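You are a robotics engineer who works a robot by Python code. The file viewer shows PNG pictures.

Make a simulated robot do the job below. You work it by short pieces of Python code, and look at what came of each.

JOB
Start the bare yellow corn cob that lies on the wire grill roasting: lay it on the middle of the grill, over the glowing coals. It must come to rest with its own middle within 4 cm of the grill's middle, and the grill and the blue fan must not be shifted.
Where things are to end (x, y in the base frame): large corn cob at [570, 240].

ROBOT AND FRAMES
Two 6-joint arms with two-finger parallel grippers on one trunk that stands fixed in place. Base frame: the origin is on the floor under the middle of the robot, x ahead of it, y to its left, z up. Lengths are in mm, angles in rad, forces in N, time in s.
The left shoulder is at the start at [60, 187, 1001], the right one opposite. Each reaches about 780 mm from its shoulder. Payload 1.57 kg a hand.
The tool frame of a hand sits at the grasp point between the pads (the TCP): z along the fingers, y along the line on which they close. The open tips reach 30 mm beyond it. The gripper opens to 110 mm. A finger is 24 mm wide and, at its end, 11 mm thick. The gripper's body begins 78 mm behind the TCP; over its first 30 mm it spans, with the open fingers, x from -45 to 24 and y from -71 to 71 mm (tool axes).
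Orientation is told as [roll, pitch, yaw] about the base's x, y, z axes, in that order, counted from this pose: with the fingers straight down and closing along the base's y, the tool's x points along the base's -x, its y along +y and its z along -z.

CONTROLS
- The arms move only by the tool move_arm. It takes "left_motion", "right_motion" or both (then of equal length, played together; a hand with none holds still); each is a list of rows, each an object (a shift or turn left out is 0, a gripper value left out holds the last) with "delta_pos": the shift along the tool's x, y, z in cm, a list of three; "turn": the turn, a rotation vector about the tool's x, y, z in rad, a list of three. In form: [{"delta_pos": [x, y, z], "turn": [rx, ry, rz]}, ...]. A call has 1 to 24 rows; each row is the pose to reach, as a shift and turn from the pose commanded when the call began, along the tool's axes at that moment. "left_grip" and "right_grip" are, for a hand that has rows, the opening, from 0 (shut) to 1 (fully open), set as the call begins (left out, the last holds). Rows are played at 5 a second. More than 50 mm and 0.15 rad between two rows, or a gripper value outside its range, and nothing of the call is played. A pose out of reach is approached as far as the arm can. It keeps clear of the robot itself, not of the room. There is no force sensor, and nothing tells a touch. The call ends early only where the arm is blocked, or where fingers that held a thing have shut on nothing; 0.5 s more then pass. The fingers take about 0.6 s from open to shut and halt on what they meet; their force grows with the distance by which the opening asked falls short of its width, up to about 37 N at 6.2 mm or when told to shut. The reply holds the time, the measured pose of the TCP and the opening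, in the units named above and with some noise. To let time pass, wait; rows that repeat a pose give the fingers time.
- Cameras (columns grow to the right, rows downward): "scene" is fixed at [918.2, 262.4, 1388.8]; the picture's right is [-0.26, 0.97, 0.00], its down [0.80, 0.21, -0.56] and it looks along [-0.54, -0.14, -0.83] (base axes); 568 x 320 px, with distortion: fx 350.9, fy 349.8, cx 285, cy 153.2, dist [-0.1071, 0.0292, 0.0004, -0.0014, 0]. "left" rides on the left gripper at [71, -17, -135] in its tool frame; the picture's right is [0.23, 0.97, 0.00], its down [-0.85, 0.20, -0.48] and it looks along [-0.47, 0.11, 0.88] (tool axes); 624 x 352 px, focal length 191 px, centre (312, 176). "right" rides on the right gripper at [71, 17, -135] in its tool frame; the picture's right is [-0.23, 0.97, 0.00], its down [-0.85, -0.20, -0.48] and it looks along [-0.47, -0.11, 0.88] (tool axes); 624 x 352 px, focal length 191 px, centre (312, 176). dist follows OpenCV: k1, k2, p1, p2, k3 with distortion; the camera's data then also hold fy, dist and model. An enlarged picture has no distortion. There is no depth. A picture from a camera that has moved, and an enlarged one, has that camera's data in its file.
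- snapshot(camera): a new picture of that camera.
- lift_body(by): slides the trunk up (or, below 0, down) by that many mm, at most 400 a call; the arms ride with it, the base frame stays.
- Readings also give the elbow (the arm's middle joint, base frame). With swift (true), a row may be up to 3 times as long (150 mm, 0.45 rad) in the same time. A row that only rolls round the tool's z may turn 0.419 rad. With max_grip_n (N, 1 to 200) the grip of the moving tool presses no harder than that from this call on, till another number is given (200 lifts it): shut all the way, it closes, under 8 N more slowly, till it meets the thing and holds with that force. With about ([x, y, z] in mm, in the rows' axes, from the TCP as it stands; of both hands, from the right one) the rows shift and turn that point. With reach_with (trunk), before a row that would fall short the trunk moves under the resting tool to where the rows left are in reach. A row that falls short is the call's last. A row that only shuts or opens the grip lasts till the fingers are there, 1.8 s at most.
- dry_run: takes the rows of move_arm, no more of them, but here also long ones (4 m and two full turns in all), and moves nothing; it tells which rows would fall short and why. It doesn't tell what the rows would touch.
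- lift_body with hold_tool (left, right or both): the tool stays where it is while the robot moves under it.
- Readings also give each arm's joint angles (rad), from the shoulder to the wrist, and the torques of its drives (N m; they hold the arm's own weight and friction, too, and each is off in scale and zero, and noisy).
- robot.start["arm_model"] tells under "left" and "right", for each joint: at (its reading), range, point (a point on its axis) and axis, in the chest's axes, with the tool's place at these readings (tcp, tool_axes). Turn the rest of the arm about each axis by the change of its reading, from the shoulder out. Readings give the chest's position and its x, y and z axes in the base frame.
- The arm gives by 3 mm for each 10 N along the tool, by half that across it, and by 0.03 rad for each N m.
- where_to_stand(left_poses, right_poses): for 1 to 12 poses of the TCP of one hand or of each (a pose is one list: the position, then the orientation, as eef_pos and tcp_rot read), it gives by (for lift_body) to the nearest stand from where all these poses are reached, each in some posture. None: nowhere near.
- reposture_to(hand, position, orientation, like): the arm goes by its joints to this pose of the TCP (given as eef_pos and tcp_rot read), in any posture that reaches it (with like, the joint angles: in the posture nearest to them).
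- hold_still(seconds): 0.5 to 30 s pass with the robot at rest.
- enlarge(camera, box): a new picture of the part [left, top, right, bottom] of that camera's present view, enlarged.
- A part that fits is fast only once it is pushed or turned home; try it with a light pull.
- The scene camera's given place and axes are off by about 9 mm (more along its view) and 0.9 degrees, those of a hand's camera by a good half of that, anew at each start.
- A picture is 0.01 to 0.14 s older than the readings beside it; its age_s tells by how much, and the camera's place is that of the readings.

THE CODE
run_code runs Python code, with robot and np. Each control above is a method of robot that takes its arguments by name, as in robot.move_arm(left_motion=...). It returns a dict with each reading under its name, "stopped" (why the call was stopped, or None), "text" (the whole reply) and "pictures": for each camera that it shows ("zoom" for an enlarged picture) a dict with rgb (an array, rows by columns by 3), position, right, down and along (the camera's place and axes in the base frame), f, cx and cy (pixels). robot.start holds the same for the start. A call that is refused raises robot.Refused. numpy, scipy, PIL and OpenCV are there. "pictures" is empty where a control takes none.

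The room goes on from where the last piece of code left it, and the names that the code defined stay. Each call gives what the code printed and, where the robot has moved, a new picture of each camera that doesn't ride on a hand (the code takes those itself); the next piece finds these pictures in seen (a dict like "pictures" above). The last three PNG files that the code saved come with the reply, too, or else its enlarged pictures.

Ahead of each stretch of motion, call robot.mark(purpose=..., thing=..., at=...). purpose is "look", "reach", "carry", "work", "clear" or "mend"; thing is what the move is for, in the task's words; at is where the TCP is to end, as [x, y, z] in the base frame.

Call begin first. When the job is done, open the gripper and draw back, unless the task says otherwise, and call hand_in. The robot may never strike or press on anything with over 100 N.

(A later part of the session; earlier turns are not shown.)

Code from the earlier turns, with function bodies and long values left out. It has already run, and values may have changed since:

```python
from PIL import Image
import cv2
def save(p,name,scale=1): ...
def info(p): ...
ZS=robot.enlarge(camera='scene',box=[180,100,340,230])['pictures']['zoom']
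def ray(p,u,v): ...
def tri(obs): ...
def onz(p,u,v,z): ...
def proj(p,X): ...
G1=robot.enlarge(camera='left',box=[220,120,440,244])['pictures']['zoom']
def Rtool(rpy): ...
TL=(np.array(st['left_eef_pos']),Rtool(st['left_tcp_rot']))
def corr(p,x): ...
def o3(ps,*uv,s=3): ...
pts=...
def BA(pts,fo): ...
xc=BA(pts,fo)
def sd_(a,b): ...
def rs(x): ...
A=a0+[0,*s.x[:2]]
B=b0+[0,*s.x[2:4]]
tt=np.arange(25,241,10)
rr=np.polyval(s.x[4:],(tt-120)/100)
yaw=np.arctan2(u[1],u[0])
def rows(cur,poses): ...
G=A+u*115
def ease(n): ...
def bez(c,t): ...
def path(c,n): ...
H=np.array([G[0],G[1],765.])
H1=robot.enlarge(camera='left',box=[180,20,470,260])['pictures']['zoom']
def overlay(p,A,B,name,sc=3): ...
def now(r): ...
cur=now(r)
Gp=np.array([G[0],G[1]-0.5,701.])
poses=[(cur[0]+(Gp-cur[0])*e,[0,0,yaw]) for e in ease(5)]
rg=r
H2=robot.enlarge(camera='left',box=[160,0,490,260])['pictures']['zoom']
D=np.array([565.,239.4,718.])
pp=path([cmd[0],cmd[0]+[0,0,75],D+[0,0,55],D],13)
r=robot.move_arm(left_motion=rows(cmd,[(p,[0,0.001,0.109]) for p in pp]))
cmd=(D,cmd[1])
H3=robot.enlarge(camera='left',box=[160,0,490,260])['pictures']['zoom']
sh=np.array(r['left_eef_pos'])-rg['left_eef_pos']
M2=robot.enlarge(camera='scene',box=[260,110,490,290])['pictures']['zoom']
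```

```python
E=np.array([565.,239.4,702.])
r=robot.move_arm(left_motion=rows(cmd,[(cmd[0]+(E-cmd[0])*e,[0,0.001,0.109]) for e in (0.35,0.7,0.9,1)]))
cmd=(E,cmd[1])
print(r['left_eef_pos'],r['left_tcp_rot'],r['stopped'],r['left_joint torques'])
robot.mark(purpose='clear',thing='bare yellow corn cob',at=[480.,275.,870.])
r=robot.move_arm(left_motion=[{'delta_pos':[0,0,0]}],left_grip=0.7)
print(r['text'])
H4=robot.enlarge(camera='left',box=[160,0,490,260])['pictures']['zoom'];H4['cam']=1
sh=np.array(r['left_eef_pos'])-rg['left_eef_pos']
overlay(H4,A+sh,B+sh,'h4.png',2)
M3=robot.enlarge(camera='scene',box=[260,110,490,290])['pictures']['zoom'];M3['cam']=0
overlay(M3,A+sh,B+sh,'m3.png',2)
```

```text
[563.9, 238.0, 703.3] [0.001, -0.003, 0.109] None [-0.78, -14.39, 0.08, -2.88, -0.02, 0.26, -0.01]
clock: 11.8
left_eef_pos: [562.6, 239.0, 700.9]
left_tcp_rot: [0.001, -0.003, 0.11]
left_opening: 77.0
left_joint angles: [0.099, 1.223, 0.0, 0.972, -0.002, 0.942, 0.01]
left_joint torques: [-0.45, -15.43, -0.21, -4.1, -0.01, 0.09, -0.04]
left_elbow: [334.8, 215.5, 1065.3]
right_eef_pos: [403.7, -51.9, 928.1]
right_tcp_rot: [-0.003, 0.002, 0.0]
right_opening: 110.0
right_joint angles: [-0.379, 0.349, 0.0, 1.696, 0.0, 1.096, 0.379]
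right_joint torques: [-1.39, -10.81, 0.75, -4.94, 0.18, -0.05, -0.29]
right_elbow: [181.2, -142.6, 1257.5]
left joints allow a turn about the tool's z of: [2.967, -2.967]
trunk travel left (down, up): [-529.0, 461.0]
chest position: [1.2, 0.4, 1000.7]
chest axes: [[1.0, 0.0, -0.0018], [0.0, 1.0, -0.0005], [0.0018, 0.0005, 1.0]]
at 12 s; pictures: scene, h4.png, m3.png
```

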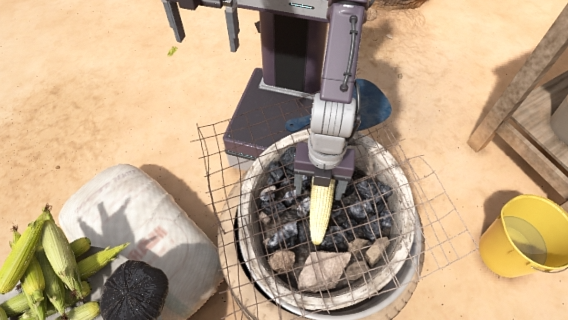

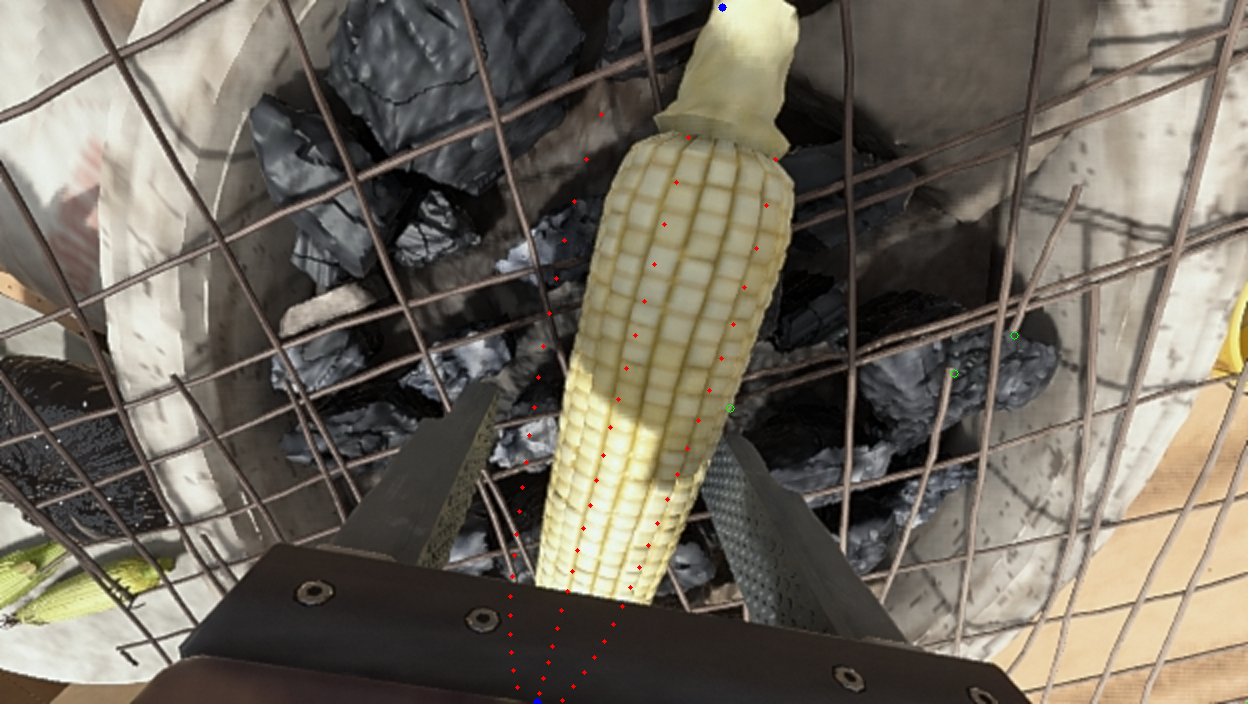

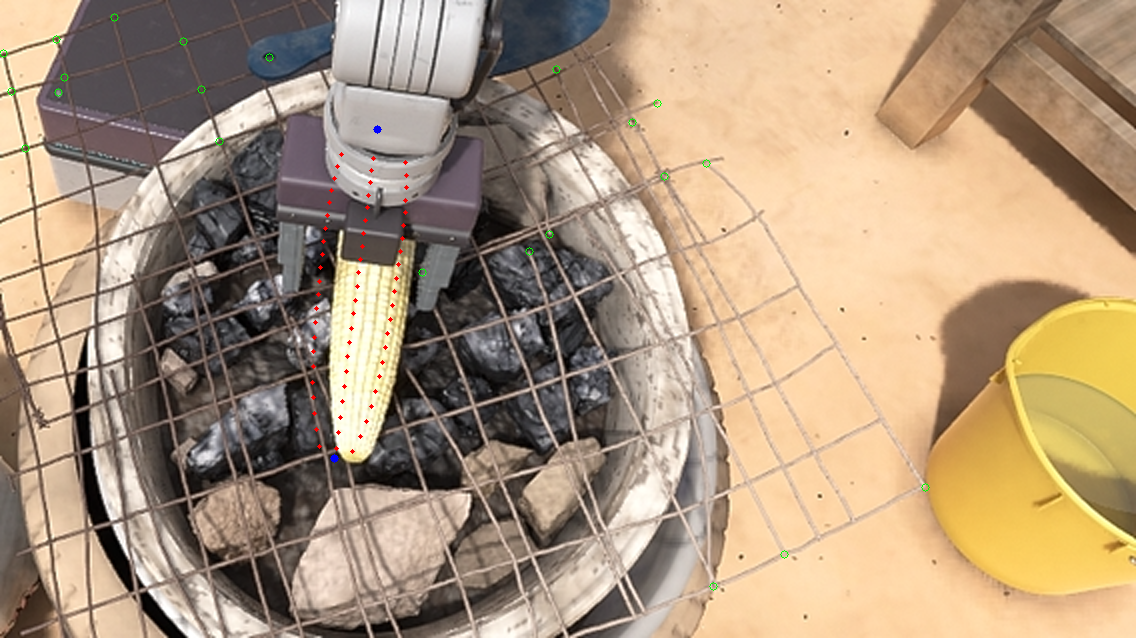

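```python
import time
Hs=[]
for i in range(3):
    p=robot.enlarge(camera='left',box=[160,0,490,260])['pictures']['zoom'];p['cam']=1;Hs.append(p);time.sleep(0.3)
overlay(Hs[0],A+sh,B+sh,'h5.png',2);overlay(Hs[-1],A+sh,B+sh,'h6.png',2)
M4=robot.enlarge(camera='scene',box=[270,165,380,250])['pictures']['zoom'];M4['cam']=0
overlay(M4,A+sh,B+sh,'m4.png',2)
```

```text
at 12 s; pictures: h5.png, h6.png, m4.png
```

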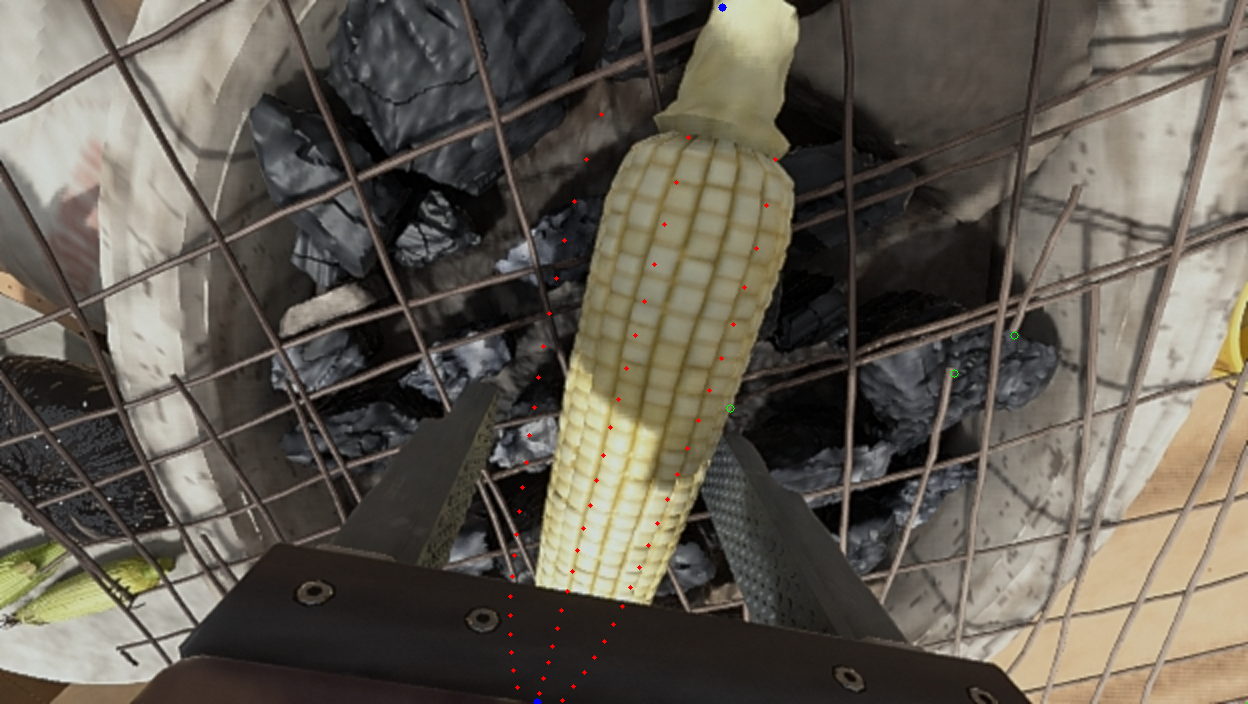

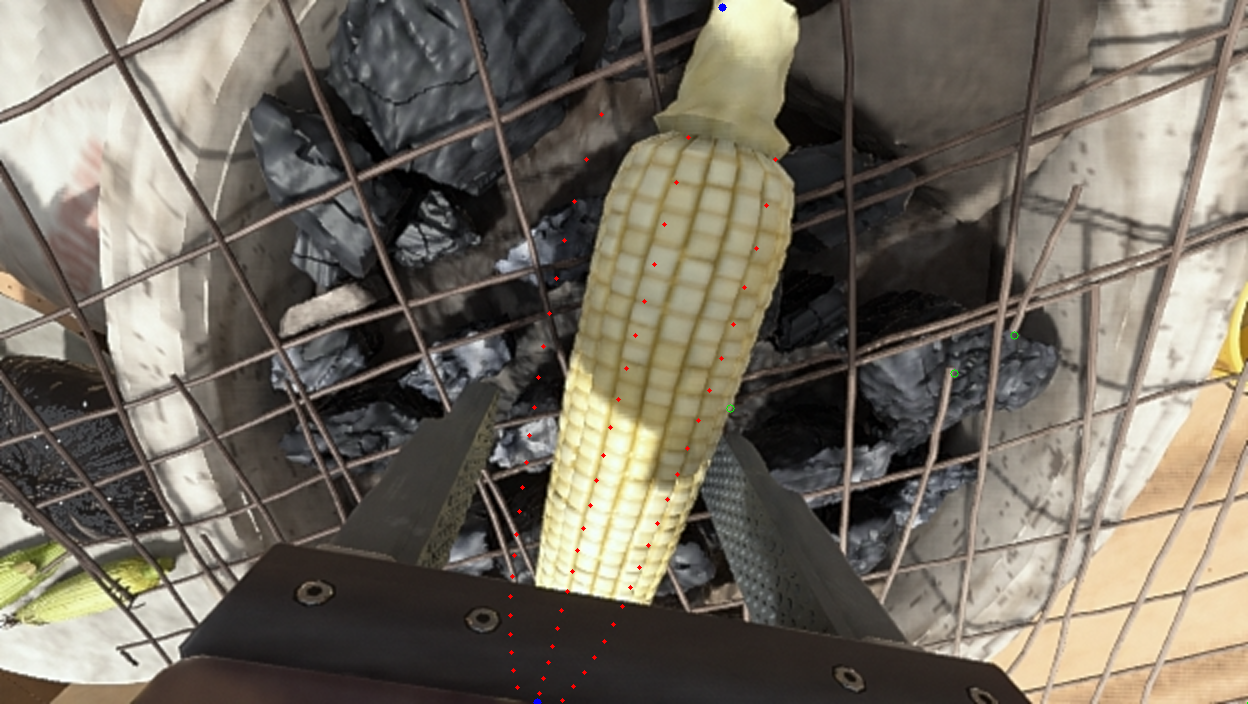

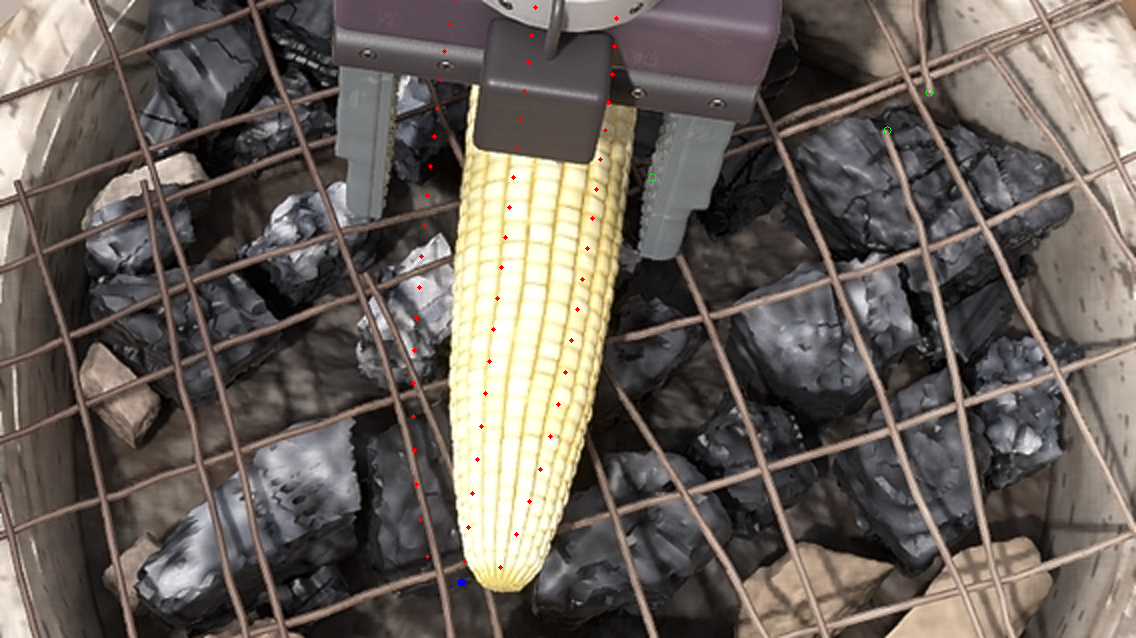

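```python
U=np.array([480.,275.,870.])
pp=path([cmd[0],cmd[0]+[0,3,110],cmd[0]+[-10,8,150],U],9)
r=robot.move_arm(left_motion=rows(cmd,[(p,[0,0.001,0.109]) for p in pp]),left_grip=1.0)
cmd=(U,cmd[1]);print(r['left_eef_pos'],r['left_opening'],r['stopped'])
H7=robot.enlarge(camera='left',box=[160,0,490,260])['pictures']['zoom'];H7['cam']=1
s2=np.array([570,240,688.])-(A+B)/2
overlay(H7,A+s2,B+s2,'h7.png',3)
M5=robot.enlarge(camera='scene',box=[190,70,490,300])['pictures']['zoom'];M5['cam']=0
overlay(M5,A+s2,B+s2,'m5.png',3)
```

```text
[478.7, 273.2, 870.8] 110.1 None
at 14 s; pictures: scene, h7.png, m5.png
```

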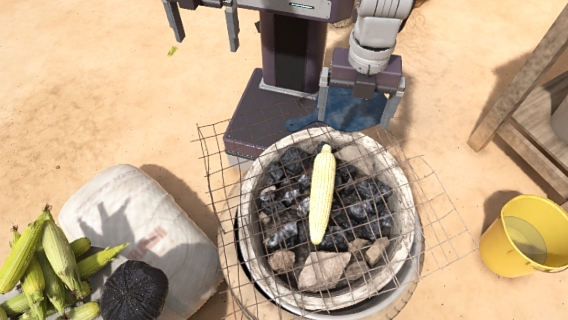

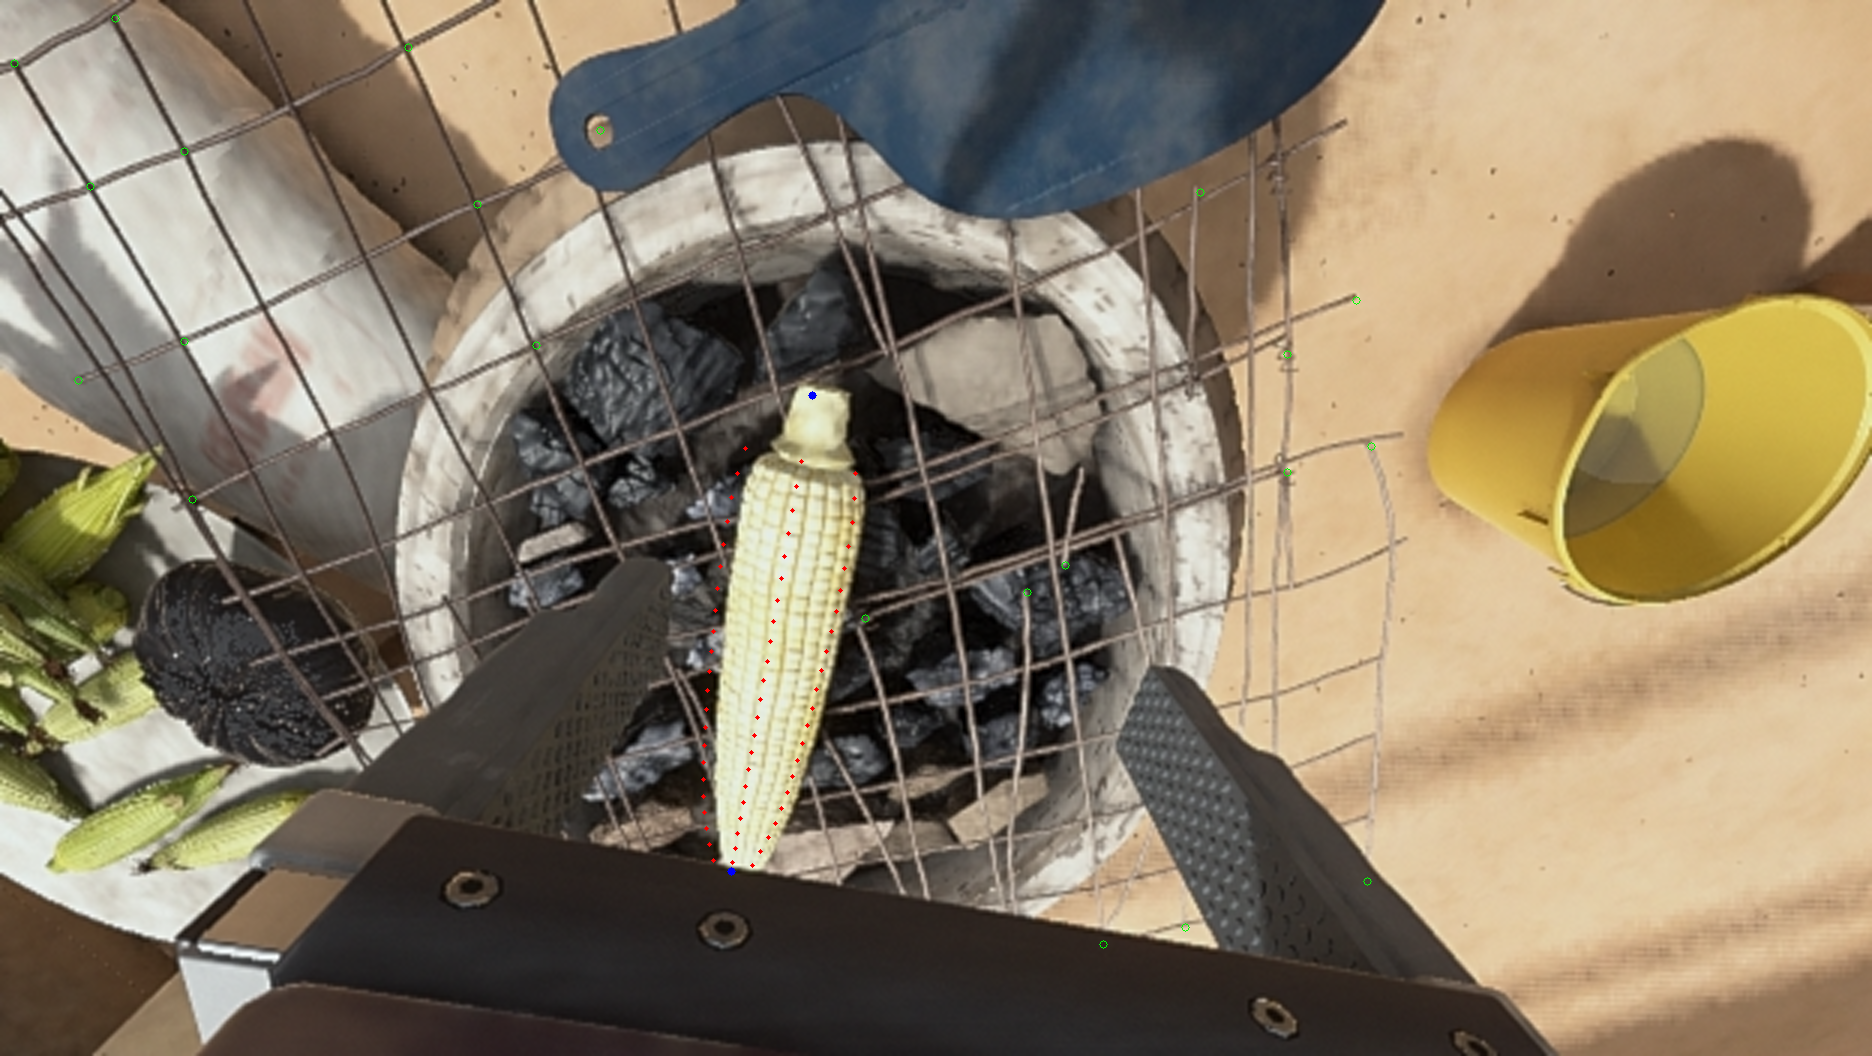

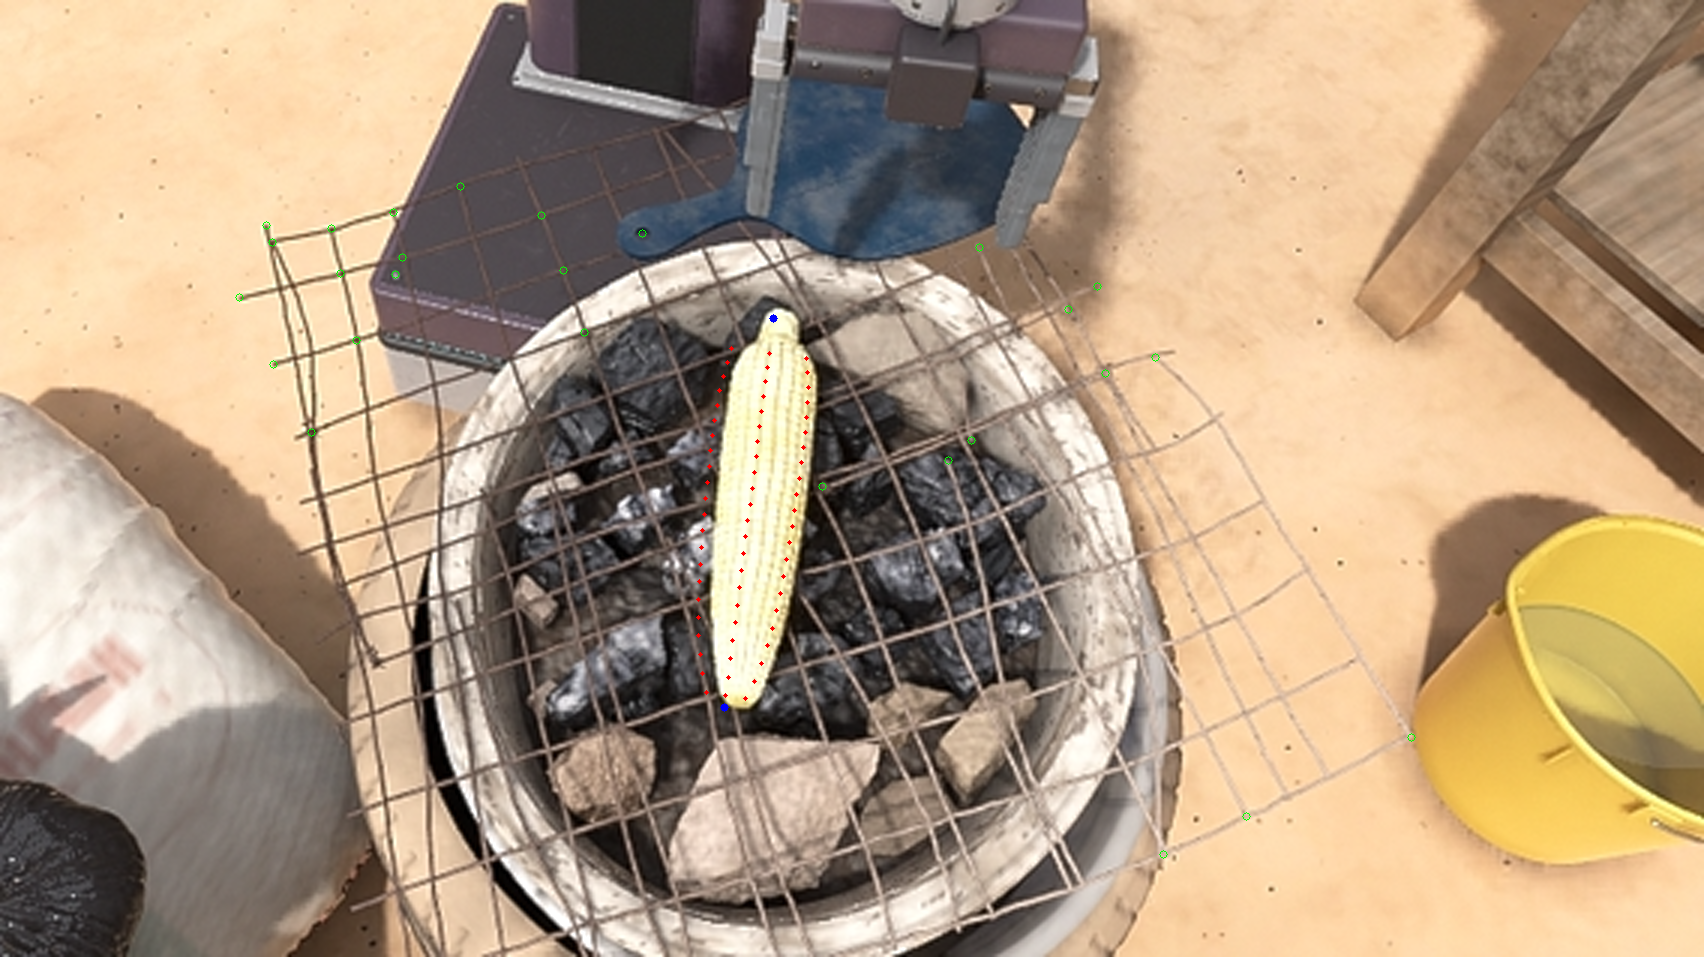

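```python
a=tri([(corr(H7,xc),822/3,392/3),(corr(M5,xc),782/3,316/3)]);b=tri([(corr(H7,xc),742/3,869/3),(corr(M5,xc),738/3,705/3)])
m=(a[0]+b[0])/2;print(a,b,m,np.linalg.norm(m[:2]-[570,240]))
```

```text
(array([447.7, 231.2, 689.8]), [0.7, 0.7]) (array([686.7, 258.4, 686.8]), [0.7, 0.7]) [567.2 244.8 688.3] 5.556977595779884
at 14 s; pictures: none, as the robot has not moved
```

Request:
hand_in()

```text
Handed in.
```

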